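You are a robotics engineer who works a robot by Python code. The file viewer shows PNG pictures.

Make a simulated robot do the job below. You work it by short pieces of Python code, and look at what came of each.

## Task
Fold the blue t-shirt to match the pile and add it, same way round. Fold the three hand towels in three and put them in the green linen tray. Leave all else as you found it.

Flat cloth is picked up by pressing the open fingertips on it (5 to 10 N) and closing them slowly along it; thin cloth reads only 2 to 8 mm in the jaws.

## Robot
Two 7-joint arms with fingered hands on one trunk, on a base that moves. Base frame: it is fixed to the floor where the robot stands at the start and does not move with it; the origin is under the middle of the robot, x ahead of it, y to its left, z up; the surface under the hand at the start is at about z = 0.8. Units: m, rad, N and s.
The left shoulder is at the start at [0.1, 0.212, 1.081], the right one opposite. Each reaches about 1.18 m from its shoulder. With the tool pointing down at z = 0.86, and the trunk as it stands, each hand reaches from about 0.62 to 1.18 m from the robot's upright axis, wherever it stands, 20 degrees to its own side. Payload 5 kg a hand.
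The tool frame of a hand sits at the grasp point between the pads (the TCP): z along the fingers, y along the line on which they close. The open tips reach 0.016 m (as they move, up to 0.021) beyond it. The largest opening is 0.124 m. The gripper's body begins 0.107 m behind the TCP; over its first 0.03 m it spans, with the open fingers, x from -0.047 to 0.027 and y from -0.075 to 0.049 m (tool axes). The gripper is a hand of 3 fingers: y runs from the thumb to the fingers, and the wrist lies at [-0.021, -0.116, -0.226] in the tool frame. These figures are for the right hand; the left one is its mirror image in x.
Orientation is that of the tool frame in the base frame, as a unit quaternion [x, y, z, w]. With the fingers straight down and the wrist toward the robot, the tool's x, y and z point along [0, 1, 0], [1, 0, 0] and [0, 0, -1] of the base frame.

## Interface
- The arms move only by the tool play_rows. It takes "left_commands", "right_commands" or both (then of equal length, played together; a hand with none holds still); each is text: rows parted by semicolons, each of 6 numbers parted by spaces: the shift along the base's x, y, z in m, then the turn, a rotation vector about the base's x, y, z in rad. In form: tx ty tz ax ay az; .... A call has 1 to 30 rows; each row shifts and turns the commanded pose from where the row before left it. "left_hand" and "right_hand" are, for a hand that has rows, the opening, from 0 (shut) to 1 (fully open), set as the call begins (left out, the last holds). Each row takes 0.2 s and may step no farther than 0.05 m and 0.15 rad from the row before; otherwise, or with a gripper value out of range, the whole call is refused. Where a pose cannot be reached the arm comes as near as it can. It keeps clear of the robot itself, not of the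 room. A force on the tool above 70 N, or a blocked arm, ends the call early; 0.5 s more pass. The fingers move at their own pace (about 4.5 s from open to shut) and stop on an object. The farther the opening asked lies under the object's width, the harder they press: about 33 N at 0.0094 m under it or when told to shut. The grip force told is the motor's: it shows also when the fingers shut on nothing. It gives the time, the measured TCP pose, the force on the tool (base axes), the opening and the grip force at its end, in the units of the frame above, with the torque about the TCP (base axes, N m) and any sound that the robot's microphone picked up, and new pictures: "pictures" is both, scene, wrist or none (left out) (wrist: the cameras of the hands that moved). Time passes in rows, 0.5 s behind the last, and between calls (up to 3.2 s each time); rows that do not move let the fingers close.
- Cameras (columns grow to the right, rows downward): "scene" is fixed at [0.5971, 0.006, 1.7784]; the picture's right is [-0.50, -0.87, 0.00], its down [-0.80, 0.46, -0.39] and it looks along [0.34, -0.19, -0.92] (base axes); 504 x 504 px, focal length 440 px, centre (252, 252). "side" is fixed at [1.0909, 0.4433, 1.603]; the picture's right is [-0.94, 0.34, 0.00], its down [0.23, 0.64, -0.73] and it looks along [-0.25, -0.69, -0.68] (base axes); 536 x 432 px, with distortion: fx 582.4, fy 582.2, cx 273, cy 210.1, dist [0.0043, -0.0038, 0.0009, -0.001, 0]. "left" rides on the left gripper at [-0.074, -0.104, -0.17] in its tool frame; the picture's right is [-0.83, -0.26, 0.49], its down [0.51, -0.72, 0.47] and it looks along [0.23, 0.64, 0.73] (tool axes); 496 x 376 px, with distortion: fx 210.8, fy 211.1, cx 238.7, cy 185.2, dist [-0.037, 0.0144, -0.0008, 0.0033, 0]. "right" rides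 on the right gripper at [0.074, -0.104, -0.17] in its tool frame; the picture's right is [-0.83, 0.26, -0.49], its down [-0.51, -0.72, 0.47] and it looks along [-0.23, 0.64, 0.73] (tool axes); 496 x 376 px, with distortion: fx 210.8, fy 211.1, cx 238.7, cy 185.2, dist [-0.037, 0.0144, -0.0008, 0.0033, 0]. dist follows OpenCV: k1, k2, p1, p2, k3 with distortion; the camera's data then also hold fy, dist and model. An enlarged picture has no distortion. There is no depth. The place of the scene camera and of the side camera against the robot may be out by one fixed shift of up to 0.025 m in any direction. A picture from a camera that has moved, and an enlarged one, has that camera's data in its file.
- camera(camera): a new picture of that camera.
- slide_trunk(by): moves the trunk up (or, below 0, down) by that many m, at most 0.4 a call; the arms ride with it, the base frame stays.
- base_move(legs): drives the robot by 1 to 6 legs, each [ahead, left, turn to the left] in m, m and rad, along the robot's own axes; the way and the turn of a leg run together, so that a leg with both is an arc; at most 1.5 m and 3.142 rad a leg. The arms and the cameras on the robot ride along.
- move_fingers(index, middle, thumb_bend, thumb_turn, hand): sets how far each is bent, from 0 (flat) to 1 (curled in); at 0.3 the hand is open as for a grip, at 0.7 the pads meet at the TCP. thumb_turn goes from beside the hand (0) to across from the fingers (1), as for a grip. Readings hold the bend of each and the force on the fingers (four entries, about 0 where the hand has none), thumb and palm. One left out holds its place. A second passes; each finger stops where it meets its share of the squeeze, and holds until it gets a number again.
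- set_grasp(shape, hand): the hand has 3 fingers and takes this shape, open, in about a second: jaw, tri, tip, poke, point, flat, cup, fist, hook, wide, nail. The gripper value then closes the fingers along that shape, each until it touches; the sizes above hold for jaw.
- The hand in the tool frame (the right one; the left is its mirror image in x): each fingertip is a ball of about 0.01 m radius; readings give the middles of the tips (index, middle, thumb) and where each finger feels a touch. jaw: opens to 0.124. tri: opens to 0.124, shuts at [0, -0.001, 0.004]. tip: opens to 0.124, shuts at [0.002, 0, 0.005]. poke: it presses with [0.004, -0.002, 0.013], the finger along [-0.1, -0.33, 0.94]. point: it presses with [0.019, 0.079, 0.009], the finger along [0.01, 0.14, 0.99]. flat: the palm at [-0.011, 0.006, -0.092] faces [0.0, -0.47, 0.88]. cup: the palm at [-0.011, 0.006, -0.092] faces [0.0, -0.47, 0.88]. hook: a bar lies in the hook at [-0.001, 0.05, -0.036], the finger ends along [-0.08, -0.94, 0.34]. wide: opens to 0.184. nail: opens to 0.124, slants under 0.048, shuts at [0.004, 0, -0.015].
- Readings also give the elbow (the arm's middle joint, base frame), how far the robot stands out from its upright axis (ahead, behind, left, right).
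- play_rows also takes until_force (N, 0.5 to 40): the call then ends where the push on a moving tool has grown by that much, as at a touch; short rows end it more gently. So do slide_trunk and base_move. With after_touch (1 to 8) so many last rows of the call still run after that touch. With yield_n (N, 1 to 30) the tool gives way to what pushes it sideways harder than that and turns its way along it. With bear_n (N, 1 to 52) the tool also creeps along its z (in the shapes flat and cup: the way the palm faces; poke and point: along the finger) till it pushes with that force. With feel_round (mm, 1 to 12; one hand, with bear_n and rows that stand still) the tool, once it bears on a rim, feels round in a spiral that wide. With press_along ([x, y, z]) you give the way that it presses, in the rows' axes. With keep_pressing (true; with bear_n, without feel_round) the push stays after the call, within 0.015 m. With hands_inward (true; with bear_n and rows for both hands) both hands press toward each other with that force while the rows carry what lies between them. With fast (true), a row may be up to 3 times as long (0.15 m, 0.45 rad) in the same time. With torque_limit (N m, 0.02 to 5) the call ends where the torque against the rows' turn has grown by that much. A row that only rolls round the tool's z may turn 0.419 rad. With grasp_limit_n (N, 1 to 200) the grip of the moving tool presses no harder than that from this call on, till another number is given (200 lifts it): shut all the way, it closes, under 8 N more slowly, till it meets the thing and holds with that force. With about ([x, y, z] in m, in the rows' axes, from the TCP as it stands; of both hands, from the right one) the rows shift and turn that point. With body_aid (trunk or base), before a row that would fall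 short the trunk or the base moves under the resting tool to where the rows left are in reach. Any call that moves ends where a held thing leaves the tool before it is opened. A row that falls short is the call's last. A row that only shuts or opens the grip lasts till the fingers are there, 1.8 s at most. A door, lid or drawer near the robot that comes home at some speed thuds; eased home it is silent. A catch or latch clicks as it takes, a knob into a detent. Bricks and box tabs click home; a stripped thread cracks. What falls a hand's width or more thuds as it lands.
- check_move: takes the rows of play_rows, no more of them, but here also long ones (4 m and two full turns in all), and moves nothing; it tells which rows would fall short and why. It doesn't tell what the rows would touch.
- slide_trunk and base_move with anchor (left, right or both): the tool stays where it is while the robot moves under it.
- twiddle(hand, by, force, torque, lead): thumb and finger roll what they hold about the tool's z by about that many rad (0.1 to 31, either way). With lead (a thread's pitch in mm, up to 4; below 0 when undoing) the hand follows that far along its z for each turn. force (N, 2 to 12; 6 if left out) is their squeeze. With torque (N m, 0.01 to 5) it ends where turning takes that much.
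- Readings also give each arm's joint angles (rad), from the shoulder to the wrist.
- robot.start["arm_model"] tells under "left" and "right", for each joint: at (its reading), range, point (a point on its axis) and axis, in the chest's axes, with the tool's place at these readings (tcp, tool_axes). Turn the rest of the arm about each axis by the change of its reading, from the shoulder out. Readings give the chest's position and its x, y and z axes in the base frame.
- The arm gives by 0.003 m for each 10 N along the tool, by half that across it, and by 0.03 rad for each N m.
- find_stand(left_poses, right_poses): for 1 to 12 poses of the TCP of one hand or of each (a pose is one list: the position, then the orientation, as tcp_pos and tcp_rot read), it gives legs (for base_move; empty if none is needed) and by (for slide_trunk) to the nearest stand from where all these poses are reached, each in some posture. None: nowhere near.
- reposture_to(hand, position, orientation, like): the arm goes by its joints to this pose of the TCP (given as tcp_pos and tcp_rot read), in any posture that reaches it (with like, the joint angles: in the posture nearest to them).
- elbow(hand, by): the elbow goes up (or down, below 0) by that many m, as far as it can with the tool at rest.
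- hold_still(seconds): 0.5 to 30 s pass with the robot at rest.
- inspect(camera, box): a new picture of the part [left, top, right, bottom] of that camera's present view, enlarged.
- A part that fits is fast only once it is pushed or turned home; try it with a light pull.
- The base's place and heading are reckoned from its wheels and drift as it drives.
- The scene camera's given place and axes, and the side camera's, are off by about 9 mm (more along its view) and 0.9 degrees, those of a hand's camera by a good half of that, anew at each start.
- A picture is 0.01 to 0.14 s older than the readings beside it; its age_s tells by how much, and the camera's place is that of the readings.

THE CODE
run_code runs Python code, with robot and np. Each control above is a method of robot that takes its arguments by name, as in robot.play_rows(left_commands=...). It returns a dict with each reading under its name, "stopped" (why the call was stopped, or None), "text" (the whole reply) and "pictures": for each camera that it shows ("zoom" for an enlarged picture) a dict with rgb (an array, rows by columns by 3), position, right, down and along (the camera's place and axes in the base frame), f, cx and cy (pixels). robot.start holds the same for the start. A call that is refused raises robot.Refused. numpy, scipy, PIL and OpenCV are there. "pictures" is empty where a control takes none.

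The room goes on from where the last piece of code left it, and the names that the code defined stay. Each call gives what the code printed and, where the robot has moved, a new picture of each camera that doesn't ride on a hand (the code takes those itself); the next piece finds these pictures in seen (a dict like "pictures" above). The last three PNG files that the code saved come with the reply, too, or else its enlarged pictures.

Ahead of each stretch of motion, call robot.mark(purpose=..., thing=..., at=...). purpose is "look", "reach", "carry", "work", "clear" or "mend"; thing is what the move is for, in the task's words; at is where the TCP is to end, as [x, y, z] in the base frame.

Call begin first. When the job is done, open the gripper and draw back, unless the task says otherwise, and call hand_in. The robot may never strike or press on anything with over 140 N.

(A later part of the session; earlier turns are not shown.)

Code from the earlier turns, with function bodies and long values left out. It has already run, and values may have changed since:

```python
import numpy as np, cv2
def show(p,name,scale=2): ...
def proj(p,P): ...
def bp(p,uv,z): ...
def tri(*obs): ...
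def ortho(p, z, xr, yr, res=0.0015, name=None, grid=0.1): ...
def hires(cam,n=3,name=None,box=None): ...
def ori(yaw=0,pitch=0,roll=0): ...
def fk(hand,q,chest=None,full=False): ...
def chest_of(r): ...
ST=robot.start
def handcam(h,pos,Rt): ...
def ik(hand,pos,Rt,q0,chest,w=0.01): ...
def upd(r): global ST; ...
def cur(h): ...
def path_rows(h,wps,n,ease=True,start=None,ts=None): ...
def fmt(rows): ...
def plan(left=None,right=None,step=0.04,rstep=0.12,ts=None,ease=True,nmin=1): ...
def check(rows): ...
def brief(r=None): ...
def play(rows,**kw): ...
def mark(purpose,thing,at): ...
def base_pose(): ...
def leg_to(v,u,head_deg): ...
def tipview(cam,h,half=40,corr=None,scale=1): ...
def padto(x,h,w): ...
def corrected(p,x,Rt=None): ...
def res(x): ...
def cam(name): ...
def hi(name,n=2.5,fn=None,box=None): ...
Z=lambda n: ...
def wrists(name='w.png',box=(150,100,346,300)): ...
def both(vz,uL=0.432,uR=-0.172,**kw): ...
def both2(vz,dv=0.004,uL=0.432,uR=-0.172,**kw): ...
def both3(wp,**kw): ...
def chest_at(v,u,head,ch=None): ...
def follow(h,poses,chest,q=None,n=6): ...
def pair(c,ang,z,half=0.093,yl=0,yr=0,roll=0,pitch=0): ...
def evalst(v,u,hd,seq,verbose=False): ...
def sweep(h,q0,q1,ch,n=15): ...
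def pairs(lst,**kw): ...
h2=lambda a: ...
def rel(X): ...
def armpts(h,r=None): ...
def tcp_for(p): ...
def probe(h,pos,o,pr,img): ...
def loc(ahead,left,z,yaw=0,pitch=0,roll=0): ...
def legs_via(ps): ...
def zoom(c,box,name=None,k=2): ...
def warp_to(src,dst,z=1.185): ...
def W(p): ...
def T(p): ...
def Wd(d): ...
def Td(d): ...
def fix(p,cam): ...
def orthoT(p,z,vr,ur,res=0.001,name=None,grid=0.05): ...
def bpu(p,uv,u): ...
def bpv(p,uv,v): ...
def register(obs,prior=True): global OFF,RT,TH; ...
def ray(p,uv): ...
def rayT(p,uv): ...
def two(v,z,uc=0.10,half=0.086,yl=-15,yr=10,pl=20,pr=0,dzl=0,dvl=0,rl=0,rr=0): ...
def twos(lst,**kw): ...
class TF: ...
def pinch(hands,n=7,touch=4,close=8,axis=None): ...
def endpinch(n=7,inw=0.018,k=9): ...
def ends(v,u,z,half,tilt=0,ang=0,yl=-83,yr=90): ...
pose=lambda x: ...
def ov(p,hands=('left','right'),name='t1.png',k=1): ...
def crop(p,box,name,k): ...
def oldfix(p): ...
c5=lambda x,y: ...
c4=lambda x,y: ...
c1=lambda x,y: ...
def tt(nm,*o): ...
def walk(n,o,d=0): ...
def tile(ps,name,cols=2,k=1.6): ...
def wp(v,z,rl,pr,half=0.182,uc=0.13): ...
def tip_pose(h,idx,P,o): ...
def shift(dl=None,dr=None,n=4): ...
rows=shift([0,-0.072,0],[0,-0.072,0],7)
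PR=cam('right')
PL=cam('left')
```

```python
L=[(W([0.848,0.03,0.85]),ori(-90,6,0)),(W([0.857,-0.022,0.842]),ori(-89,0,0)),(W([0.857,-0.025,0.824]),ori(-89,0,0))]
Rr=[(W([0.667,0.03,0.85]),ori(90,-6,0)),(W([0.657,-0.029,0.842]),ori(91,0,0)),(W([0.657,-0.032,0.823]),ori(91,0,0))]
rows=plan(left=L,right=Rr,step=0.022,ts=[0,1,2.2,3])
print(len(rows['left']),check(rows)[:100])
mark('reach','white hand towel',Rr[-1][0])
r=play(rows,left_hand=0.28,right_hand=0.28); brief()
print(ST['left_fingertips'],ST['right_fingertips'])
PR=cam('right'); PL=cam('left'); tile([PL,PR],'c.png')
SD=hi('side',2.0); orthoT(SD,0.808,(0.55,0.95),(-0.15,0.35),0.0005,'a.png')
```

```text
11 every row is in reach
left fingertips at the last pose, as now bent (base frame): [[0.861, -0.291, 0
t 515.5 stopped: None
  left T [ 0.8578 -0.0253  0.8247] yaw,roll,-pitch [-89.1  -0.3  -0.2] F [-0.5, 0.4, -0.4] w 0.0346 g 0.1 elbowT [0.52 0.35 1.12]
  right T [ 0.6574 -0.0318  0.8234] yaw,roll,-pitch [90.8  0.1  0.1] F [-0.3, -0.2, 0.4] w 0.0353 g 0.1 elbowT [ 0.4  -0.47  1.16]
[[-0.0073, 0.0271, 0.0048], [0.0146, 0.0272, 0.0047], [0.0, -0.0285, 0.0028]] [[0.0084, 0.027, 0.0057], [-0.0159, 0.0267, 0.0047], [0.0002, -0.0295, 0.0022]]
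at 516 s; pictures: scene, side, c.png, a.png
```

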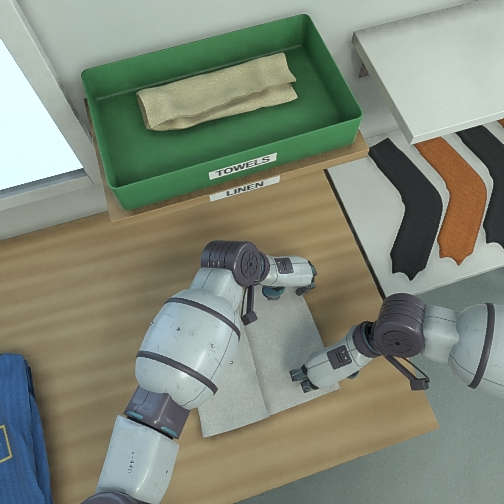

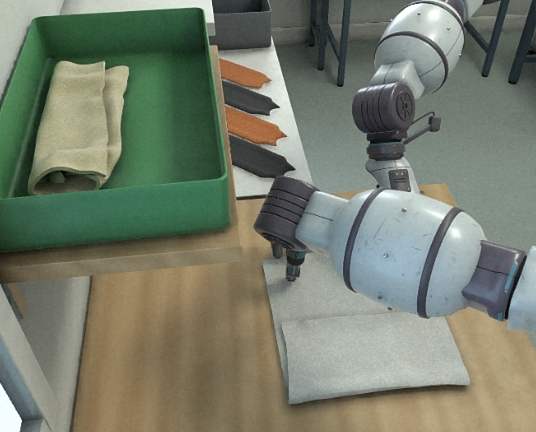

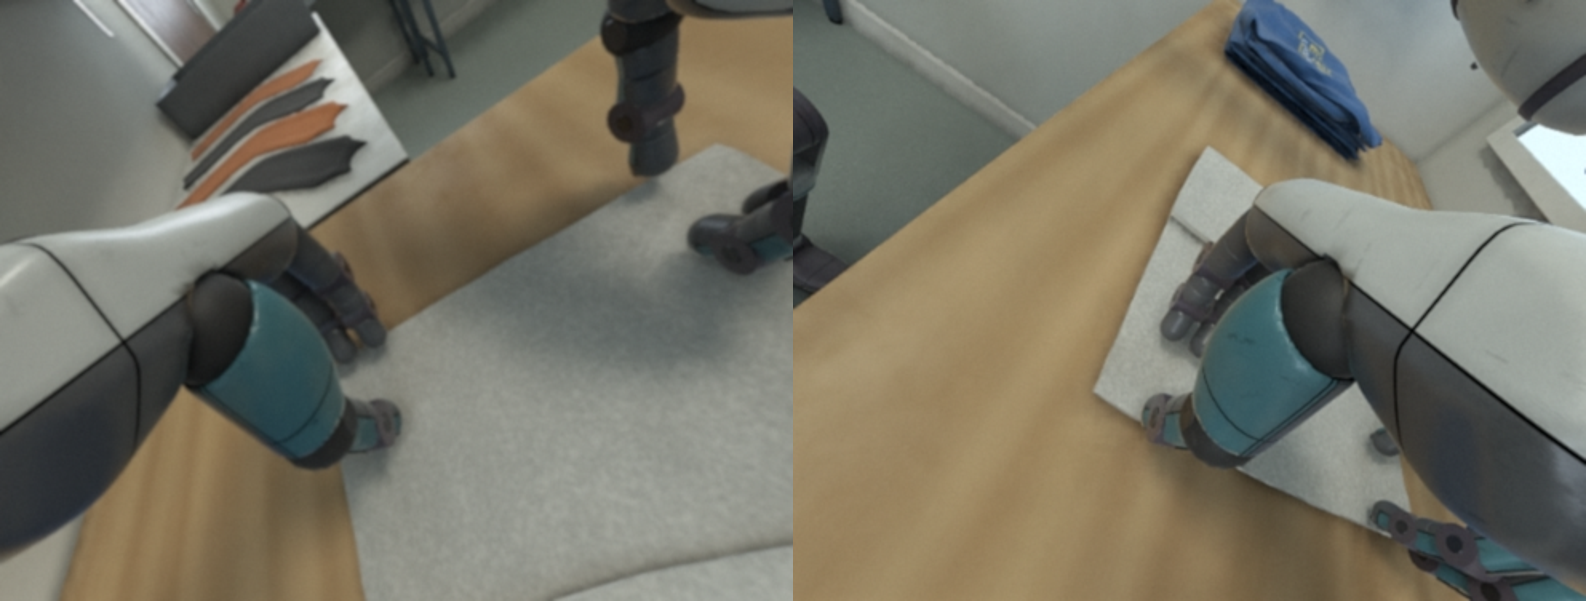

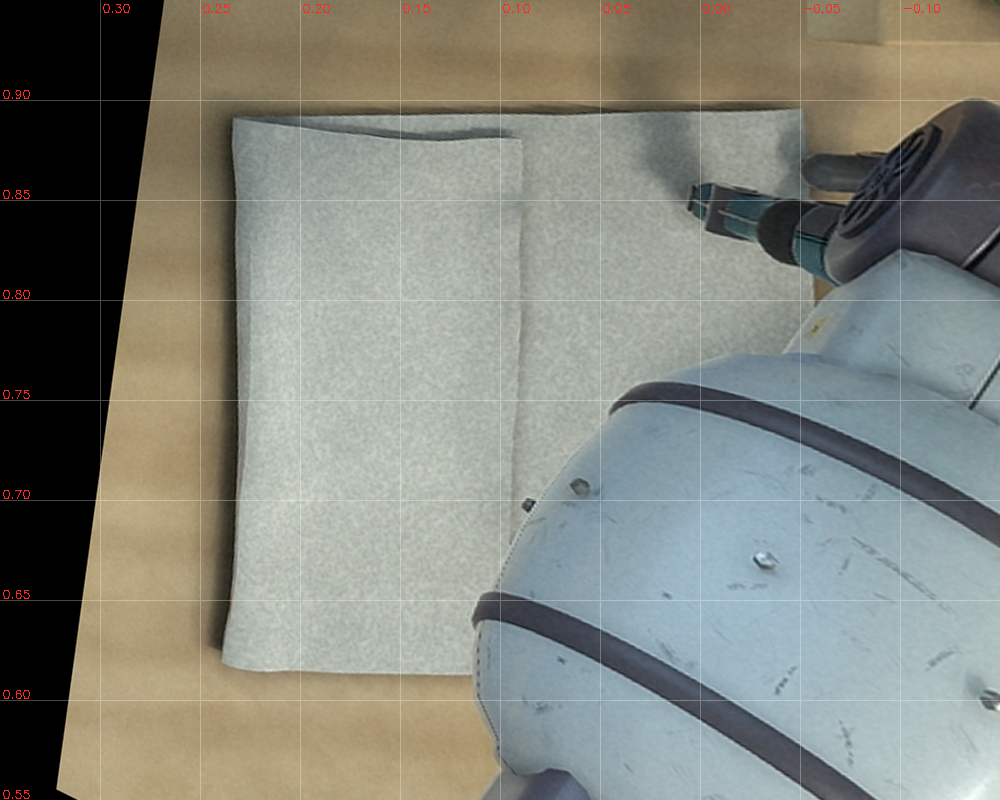

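```python
r=pinch(('left','right'),n=7,close=6)
PR=cam('right'); PL=cam('left'); tile([PL,PR],'c.png')
SD=hi('side',2.0); orthoT(SD,0.808,(0.55,0.95),(-0.15,0.35),0.0005,'a.png'); a=zoom('left',(190,60,496,300),'b.png')
```

```text
touch [('left', array([ 0.8567, -0.0253,  0.8159]), [0.2, 0.0, 6.4]), ('right', array([ 0.6572, -0.0312,  0.8153]), [0.4, -0.6, 5.4])]
pinch [('left', array([ 0.8555, -0.0248,  0.816 ]), [-2.9, 1.3, 6.4], 0.0, 32.9, [0.7, 0.71, 0.7, 1.0]), ('right', array([ 0.6572, -0.0311,  0.8152]), [1.2, -0.2, 8.0], 0.0, 33.0, [0.71, 0.71, 0.7, 1.0])]
at 520 s; pictures: scene, side, c.png, a.png, b.png
```

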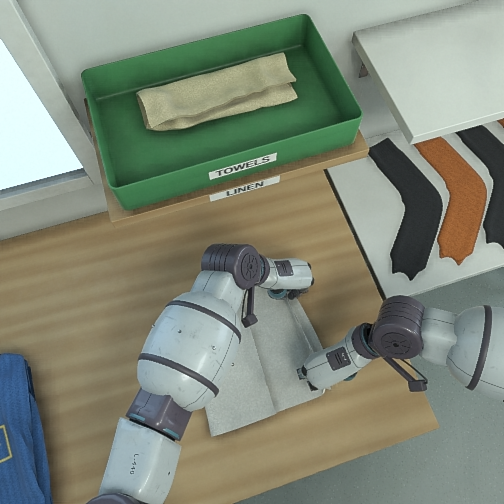

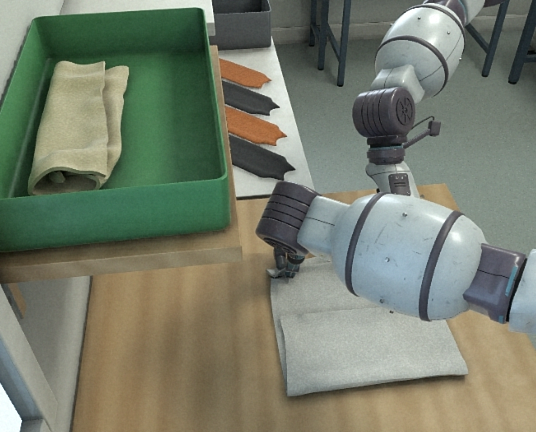

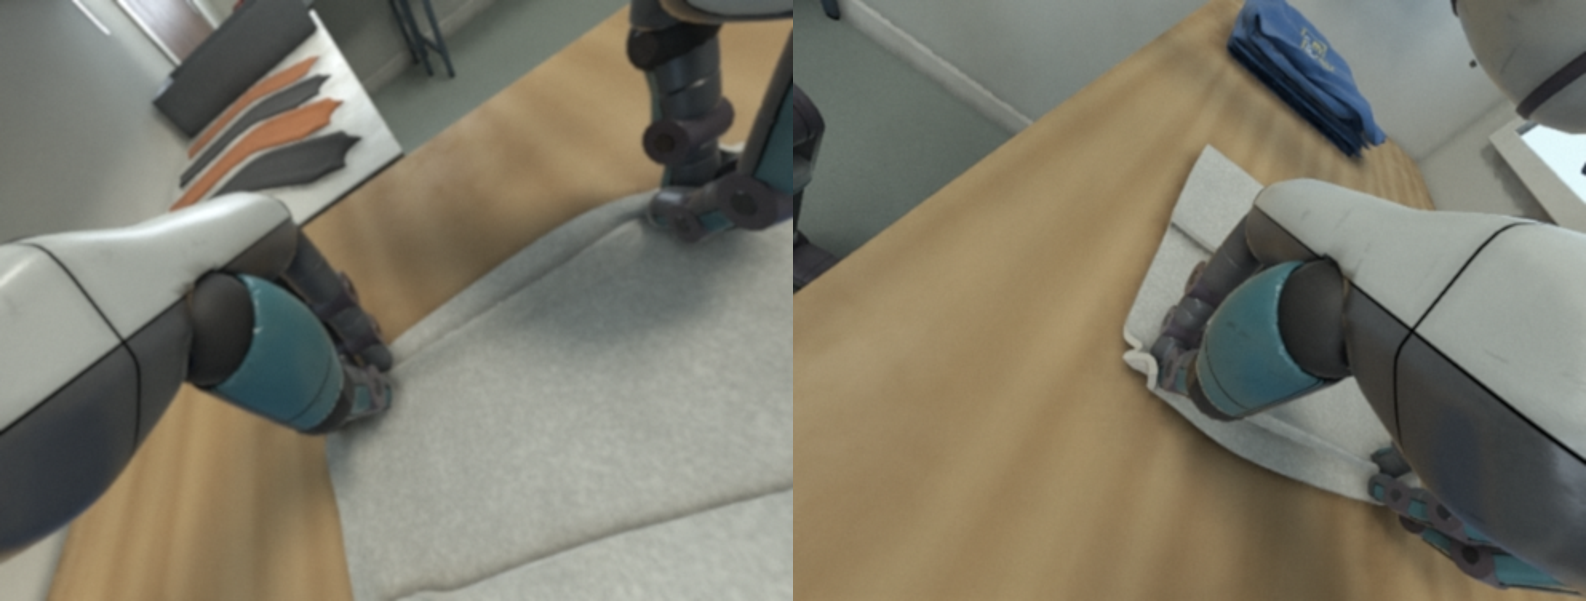

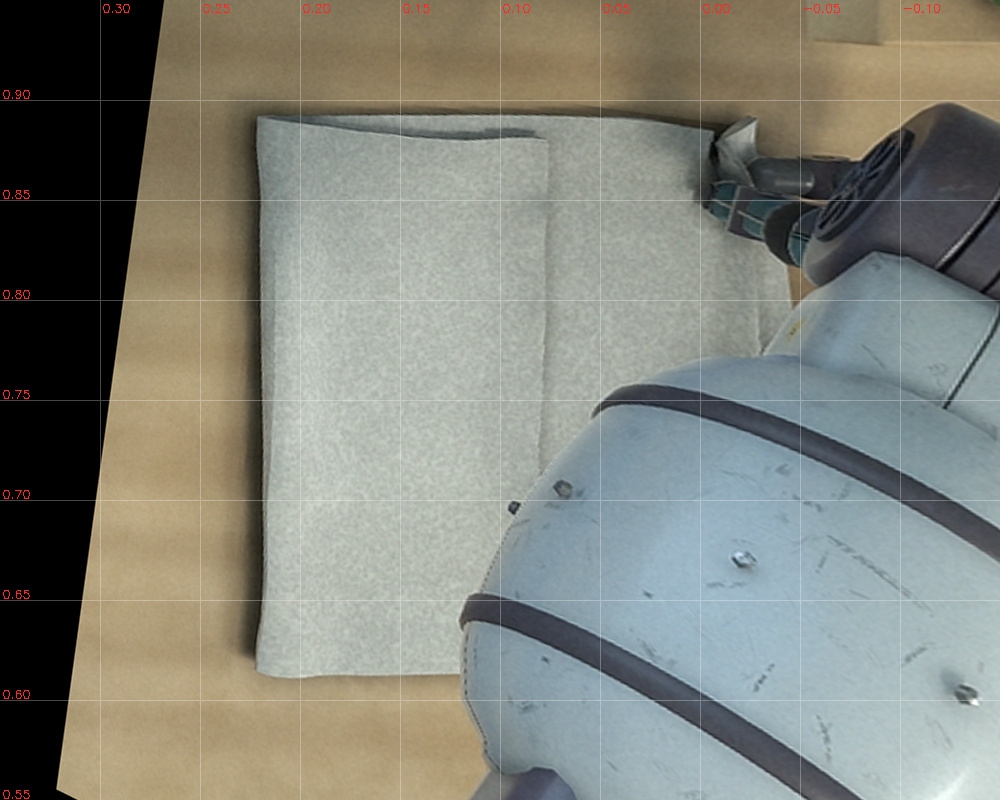

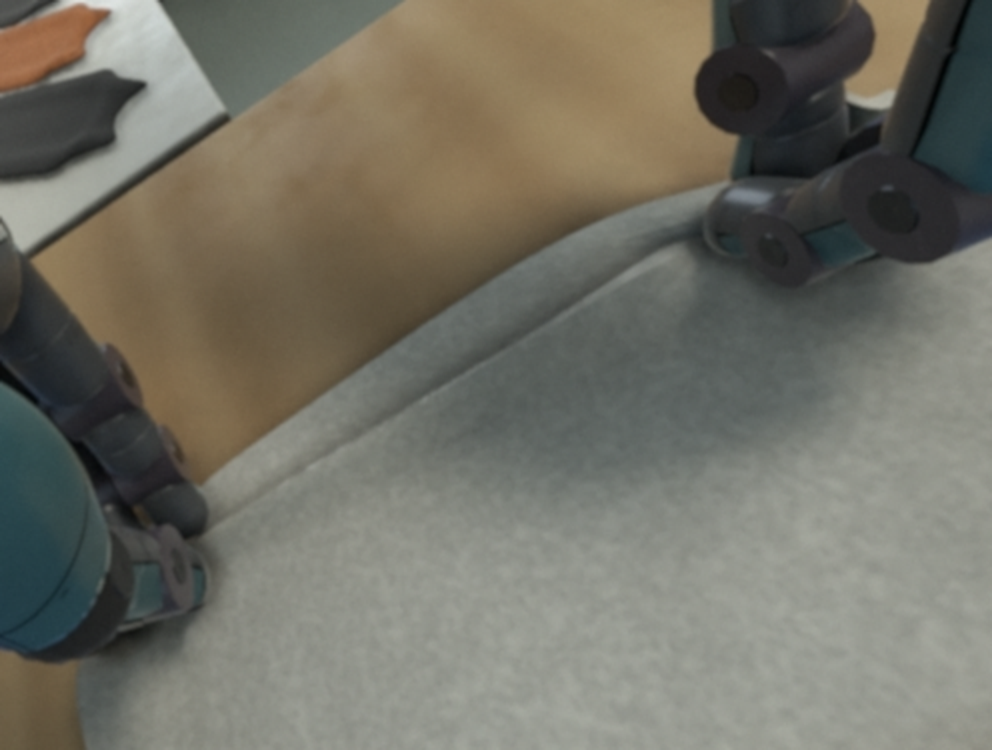

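```python
L=[(W([0.856,-0.008,0.855]),ori(-89,8,0)),(W([0.856,0.065,0.897]),ori(-89,24,0)),(W([0.856,0.135,0.872]),ori(-90,40,0)),(W([0.856,0.157,0.853]),ori(-90,46,0))]
Rr=[(W([0.657,-0.012,0.858]),ori(91,-8,0)),(W([0.657,0.068,0.903]),ori(91,-24,0)),(W([0.657,0.143,0.875]),ori(90,-40,0)),(W([0.657,0.167,0.853]),ori(90,-46,0))]
rows=plan(left=L,right=Rr,step=0.024,rstep=0.11,ts=[0,1,2.8,4.5,5.2])
print(len(rows['left']),check(rows)[:200])
mark('work','white hand towel',Rr[-1][0])
r=play(rows); brief()
PR=cam('right'); PL=cam('left'); tile([PL,PR],'c.png')
SC=hi('scene',2.0); orthoT(SC,0.812,(0.55,0.95),(-0.15,0.35),0.0005,'b.png')
SD=hi('side',2.0); orthoT(SD,0.812,(0.55,0.95),(-0.15,0.35),0.0005,'a.png')
```

```text
15 every row is in reach
left fingertips at the last pose, as now bent (base frame): [[0.92, -0.091, 0.851], [0.942, -0.095, 0.85], [0.932, -0.079, 0.838]]
right fingertips at the last pose, as now bent 
t 523.7 stopped: None
  left T [0.8579 0.1569 0.8486] yaw,roll,-pitch [-89.5  -0.1 -45.7] F [0.0, 0.6, 0.0] w 0.0 g 32.8 elbowT [0.45 0.45 1.02]
  right T [0.6568 0.1665 0.8494] yaw,roll,-pitch [89.8  0.2 45.9] F [0.0, 0.1, 0.1] w 0.0 g 6.1 elbowT [ 0.55 -0.15  1.22]
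at 524 s; pictures: scene, side, c.png, b.png, a.png
```

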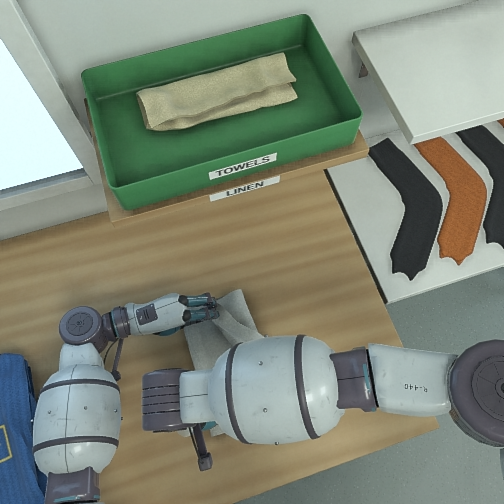

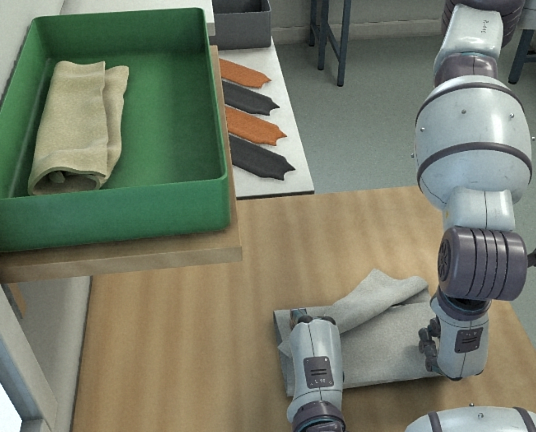

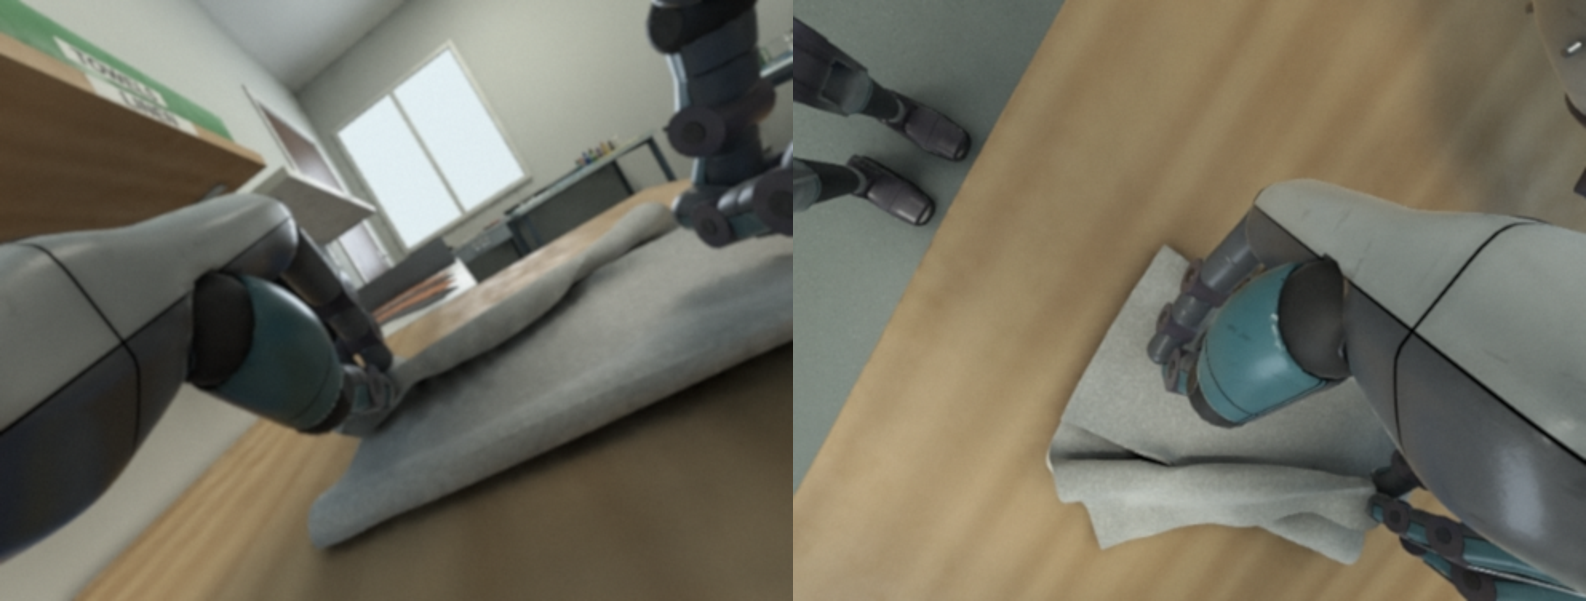

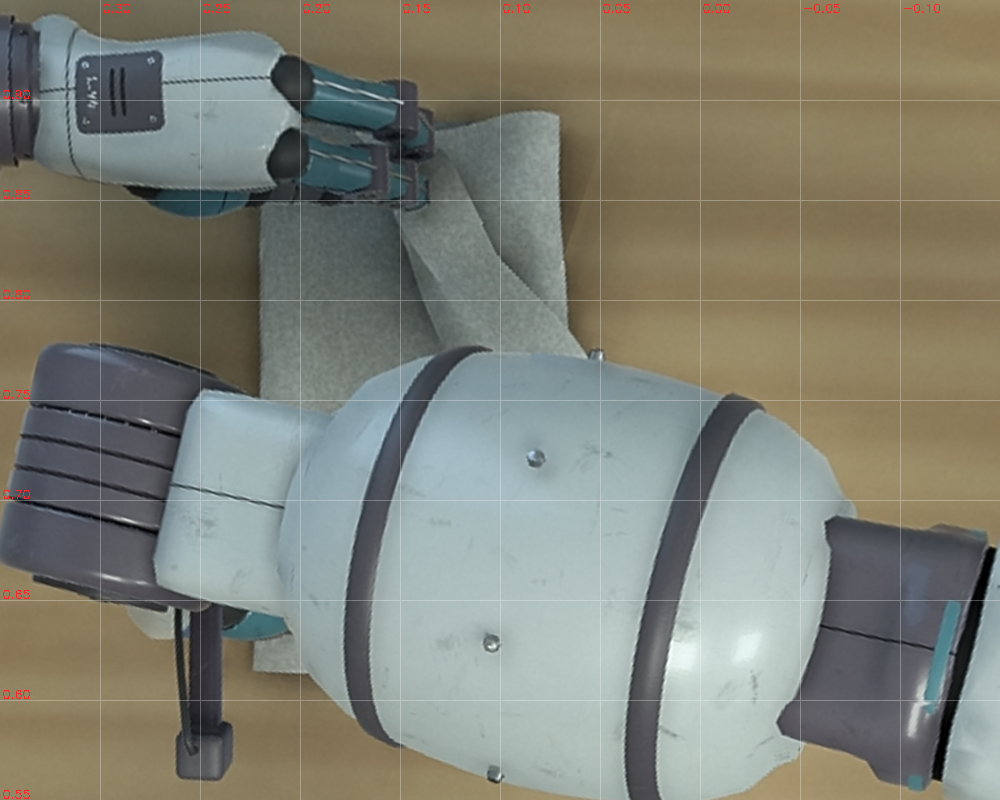

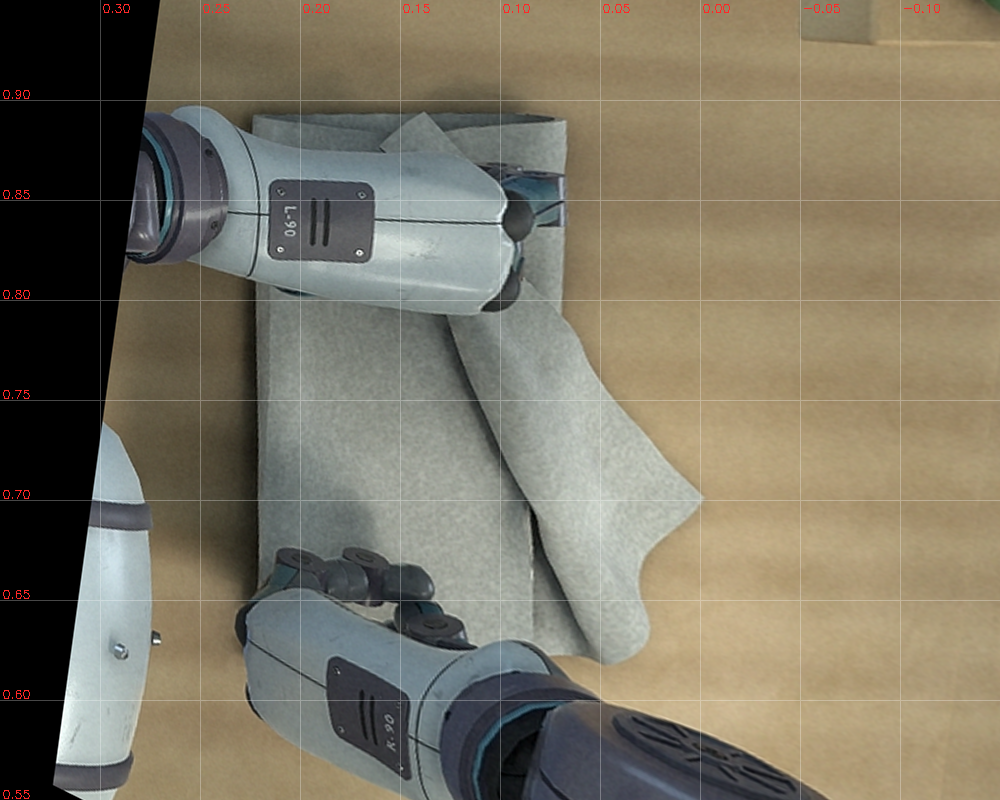

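```python
zr=zoom('right',(140,240,380,376),'a.png'); zd=zoom('side',(320,250,450,350),'b.png'); zl=zoom('left',(230,100,450,270),'c.png')
```

```text
at 524 s; pictures: a.png, b.png, c.png
```

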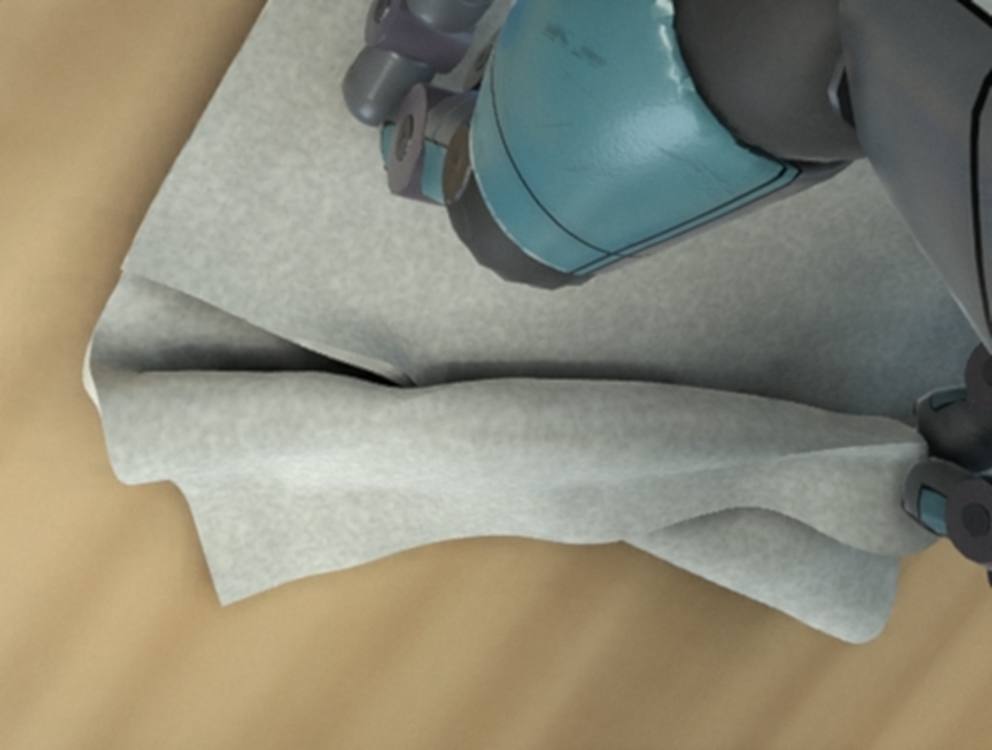

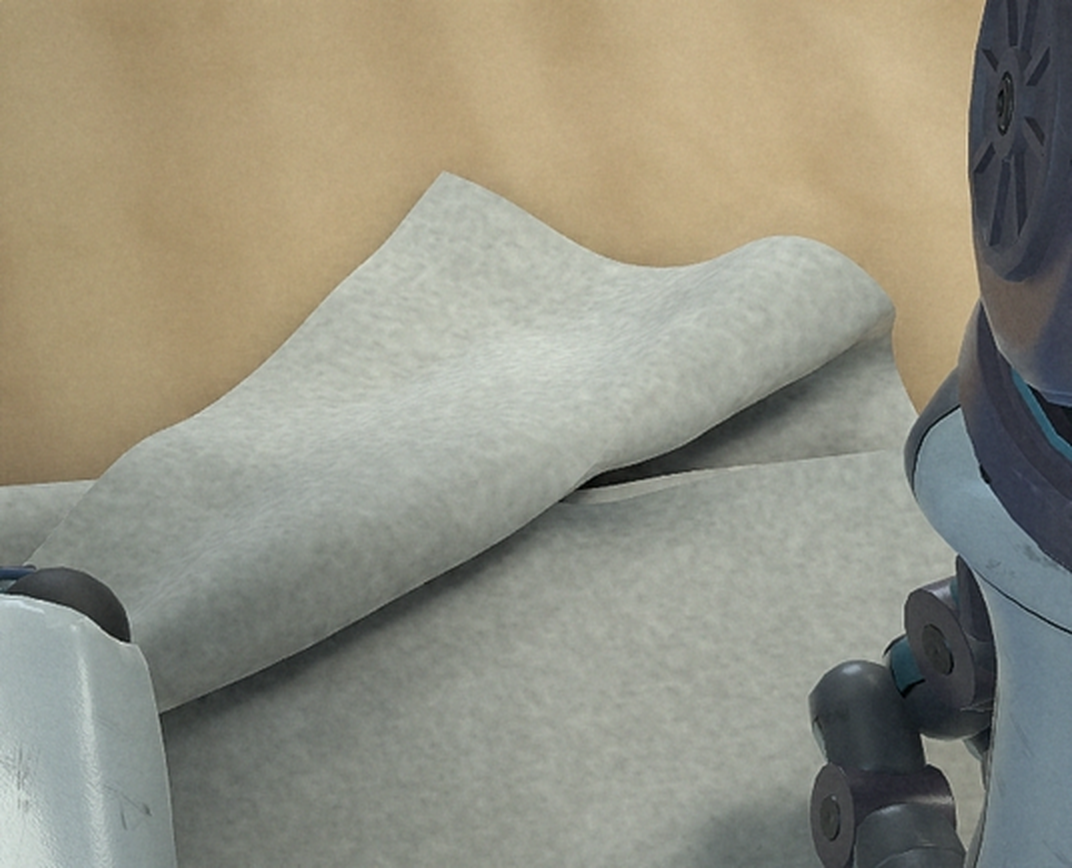

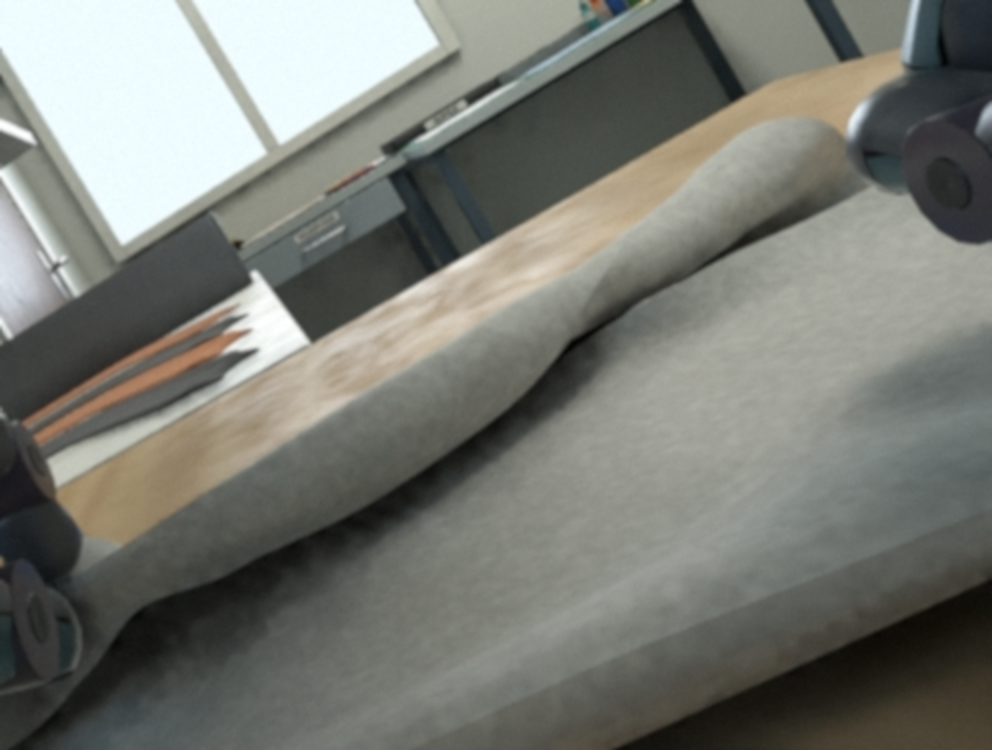

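```python
tt('corner',(zr,h2((222,605))),(zd,h2((444,171))))
tt('arch top',(zr,h2((125,480))),(zd,h2((800,238))))
tt('arch top l',(zl,h2((795,118))),(zd,h2((840,255))))
tt('valley',(zr,h2((178,482))),(zd,h2((630,266))))
tt('edge kink',(zr,h2((622,542))),(zd,h2((92,481))))
tt('base kink',(zr,h2((92,345))),(zd,h2((892,345))))
orthoT(zr,0.808,(0.58,0.92),(-0.05,0.2),0.0004,'a.png',0.025)
```

```text
corner [ 0.6997 -0.0049  0.8112] [0.0019, 0.0019]
arch top [0.643  0.0476 0.8407] [0.002, 0.002]
arch top l [0.6323 0.0489 0.8318] [0.0008, 0.0008]
valley [0.6668 0.0245 0.808 ] [0.0014, 0.0014]
edge kink [0.796  0.0763 0.8235] [0.0021, 0.0021]
base kink [0.6214 0.0571 0.813 ] [0.001, 0.001]
at 524 s; pictures: a.png
```

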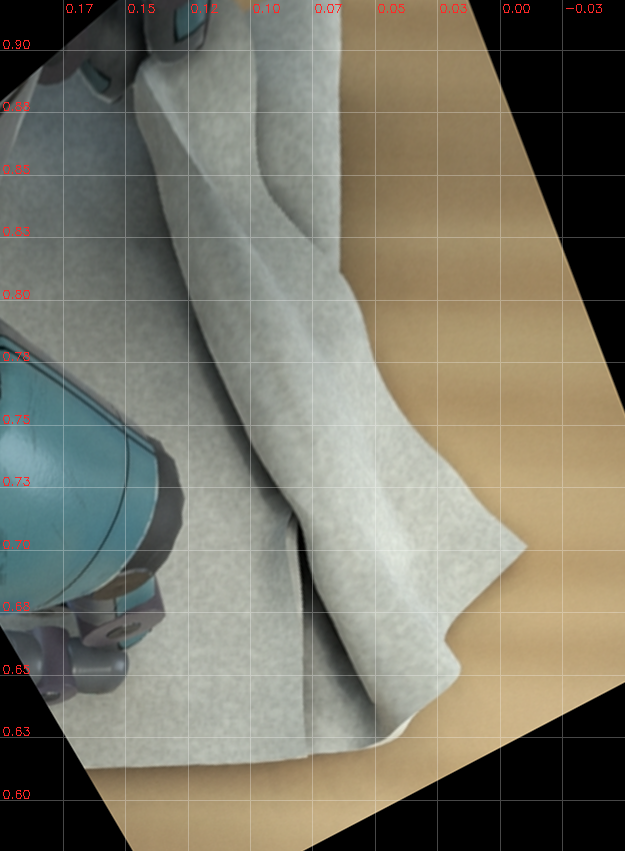

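```python
Rr=[(W([0.667,0.11,0.895]),ori(62,-22,0)),(W([0.70,0.036,0.872]),ori(14,-2,0)),(W([0.703,0.034,0.826]),ori(10,0,0))]
rows=plan(right=Rr,step=0.03,rstep=0.14,ts=[0,2,4.6,5.8])
print(len(rows['right']),check(rows)[:200])
mark('mend','white hand towel',Rr[-1][0])
r=play(rows,right_hand=0.42); brief()
PR=cam('right'); ov(PR,('right',),'a.png',2); zd=zoom('side',(320,230,450,340),'b.png')
```

```text
17 every row is in reach
right fingertips at the last pose, as now bent (base frame): [[0.756, -0.15, 0.821], [0.75, -0.177, 0.821], [0.747, -0.161, 0.825]]
t 527.6 stopped: None
  left T [0.8574 0.1568 0.8485] yaw,roll,-pitch [-89.5  -0.1 -45.7] F [0.2, 0.7, -0.4] w 0.0 g 33.2 elbowT [0.45 0.45 1.02]
  right T [0.7035 0.0341 0.8256] yaw,roll,-pitch [10.4  0.1  0.4] F [-0.4, -0.2, 0.0] w 0.0513 g 0.1 elbowT [ 0.44 -0.41  1.16]
at 528 s; pictures: scene, side, a.png, b.png
```

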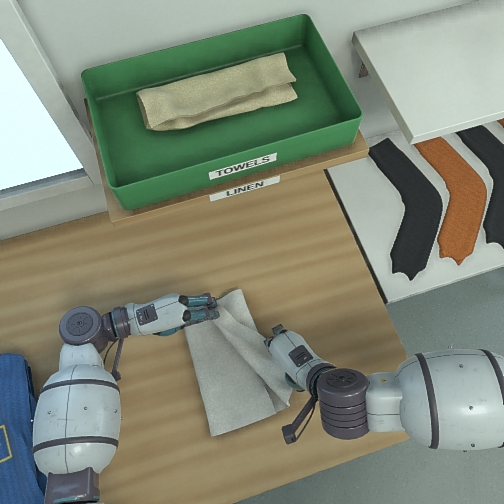

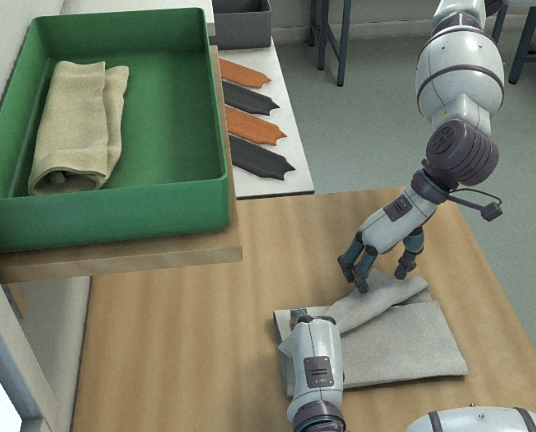

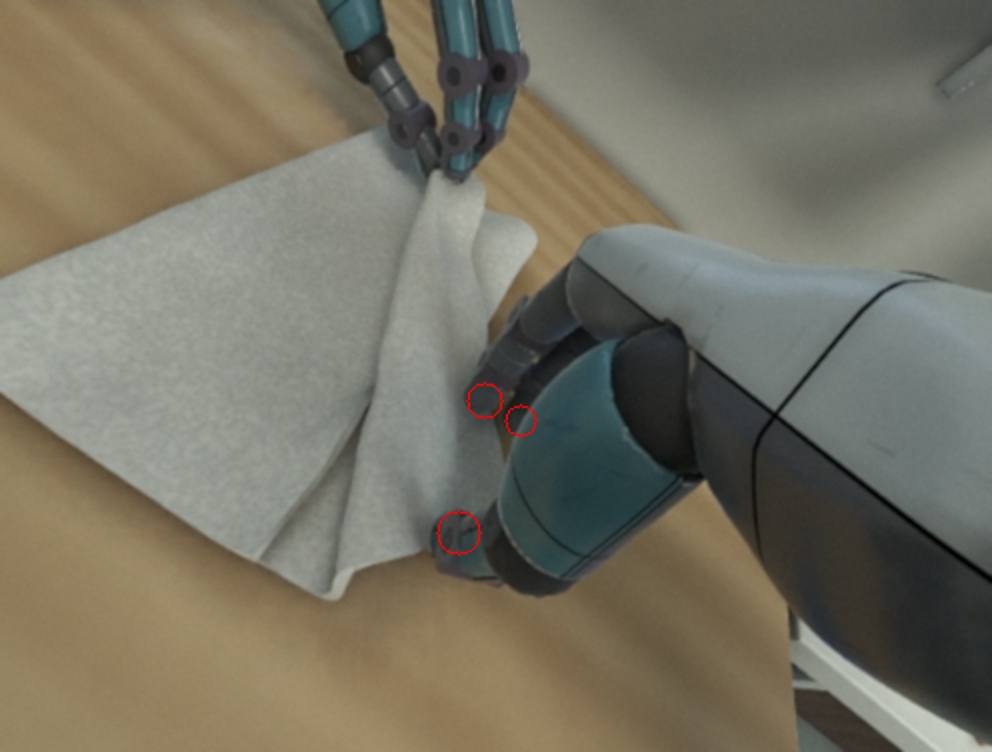

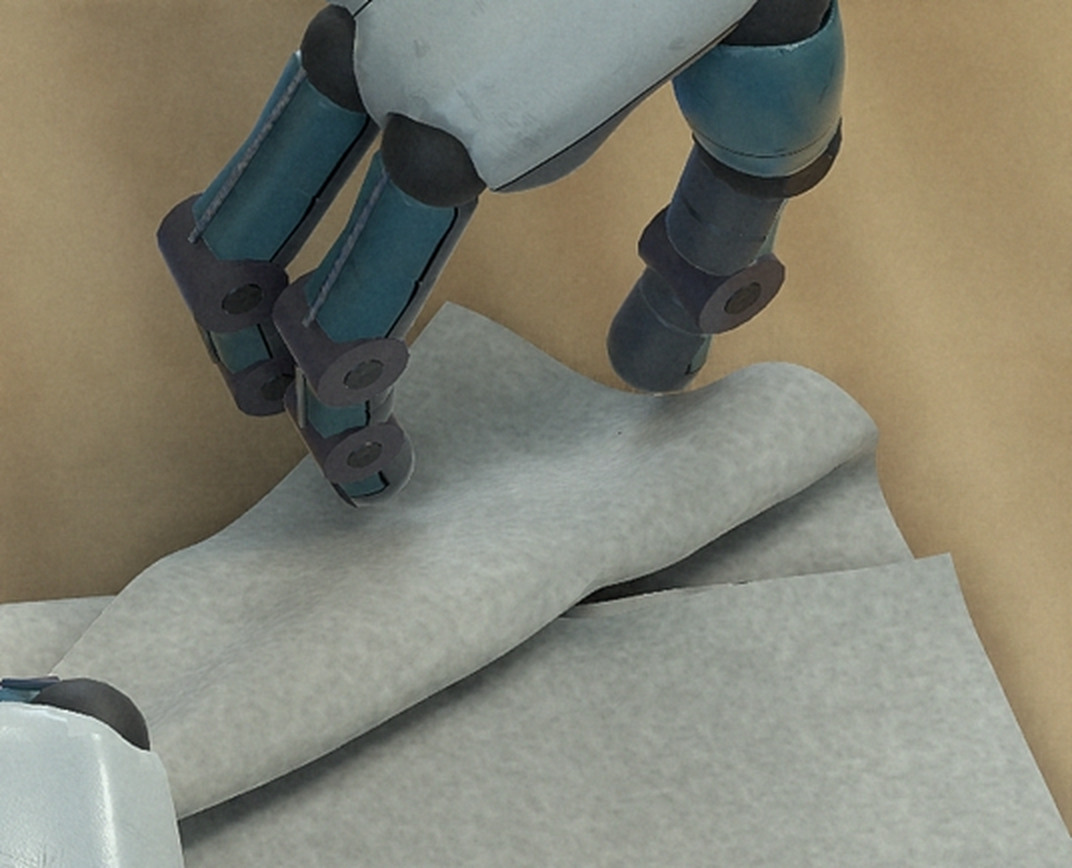

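```python
r=pinch(('right',),n=7,close=8)
PR=cam('right'); ov(PR,('right',),'a.png',2); zd=zoom('side',(320,230,450,340),'b.png')
```

```text
touch [('right', array([0.7037, 0.0343, 0.8154]), [0.0, -0.1, 2.5])]
touch [('right', array([0.7041, 0.0344, 0.815 ]), [-0.3, -0.4, 7.1])]
pinch [('right', array([0.7039, 0.0345, 0.8144]), [2.1, 0.9, 7.0], 0.0023, 33.3, [0.66, 0.7, 0.7, 1.0])]
at 538 s; pictures: scene, side, a.png, b.png
```

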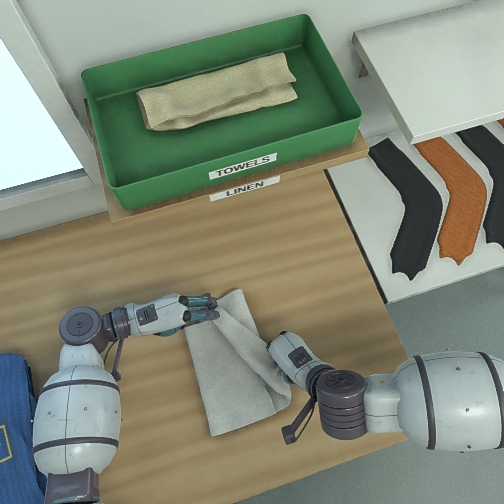

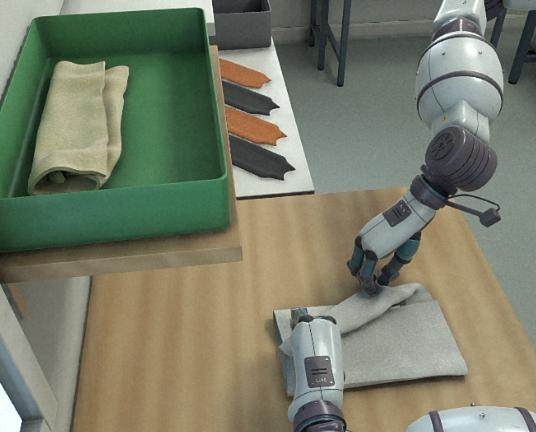

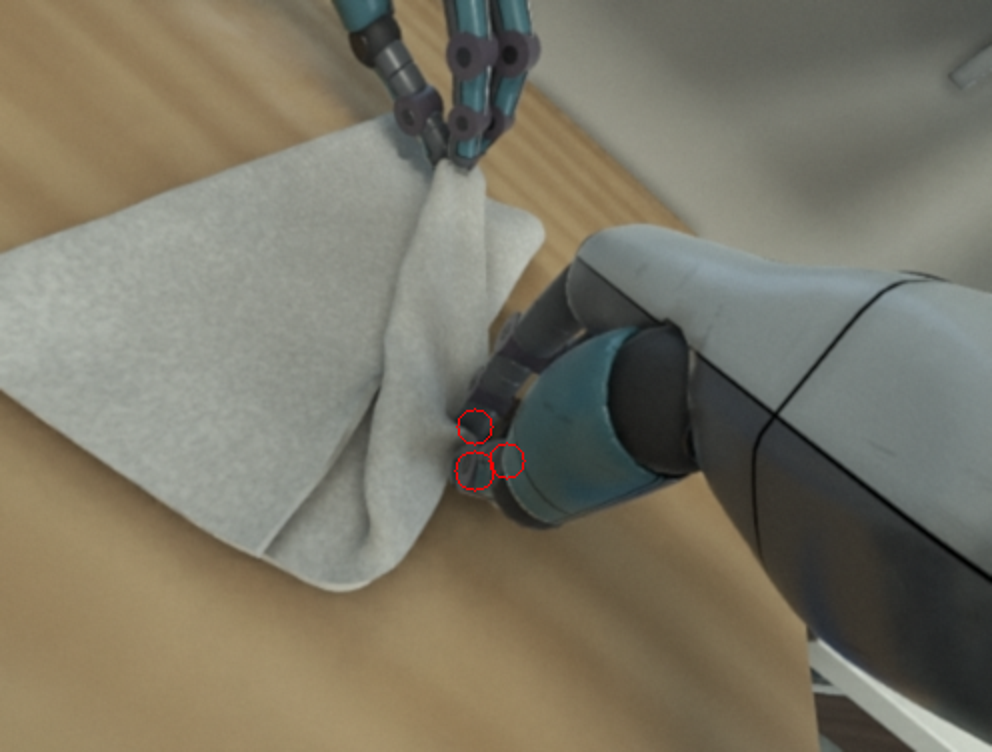

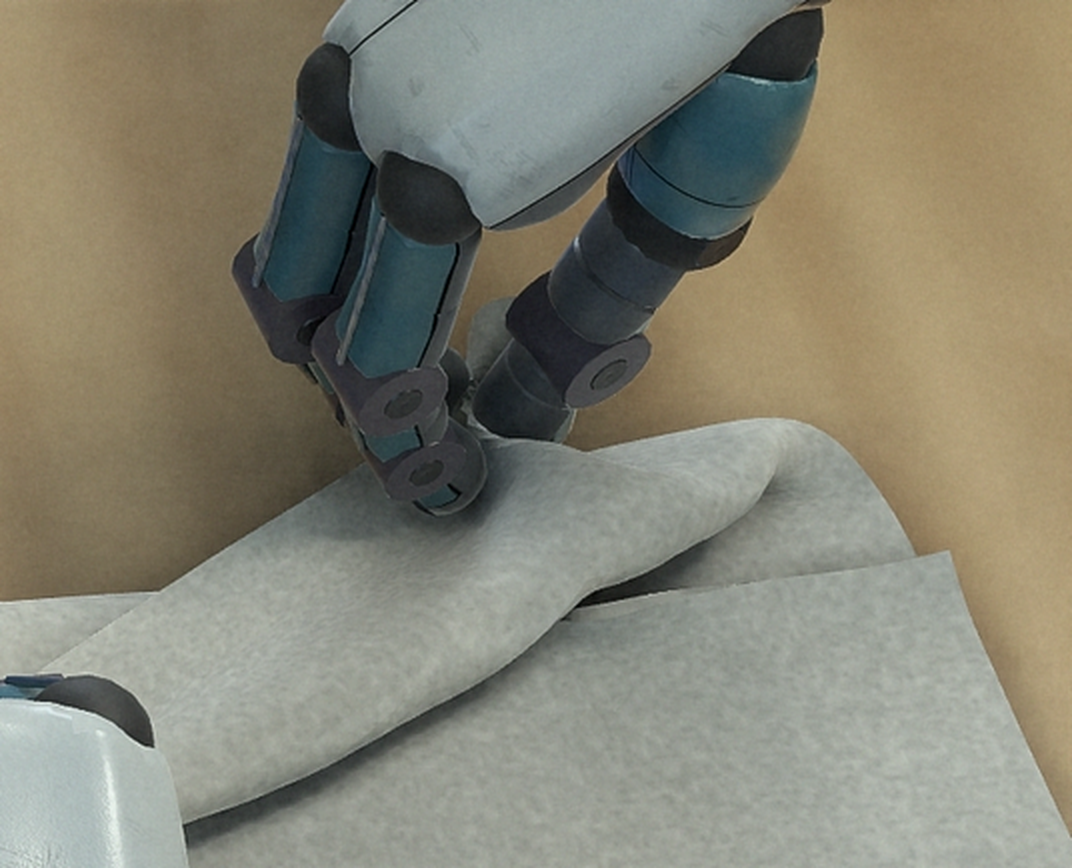

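```python
Rr=[(W([0.695,0.038,0.855]),ori(16,0,-4)),(W([0.675,0.075,0.895]),ori(32,0,-14))]
rows=plan(right=Rr,step=0.02,rstep=0.11)
r=play(rows); brief()
PR=cam('right'); ov(PR,('right',),'a.png',2); zd=zoom('side',(300,230,490,400),'b.png'); zs=zoom('scene',(170,280,340,450),'c.png')
```

```text
t 540.2 stopped: None
  left T [0.8562 0.1561 0.8493] yaw,roll,-pitch [-89.6  -0.2 -45.9] F [-5.8, 0.6, 0.9] w 0.0 g 33.0 elbowT [0.45 0.45 1.02]
  right T [0.6753 0.0741 0.8916] yaw,roll,-pitch [ 31.2 -13.9  -0.1] F [6.1, 0.2, -1.2] w 0.0019 g 32.9 elbowT [ 0.48 -0.38  1.2 ]
at 540 s; pictures: scene, side, a.png, b.png, c.png
```

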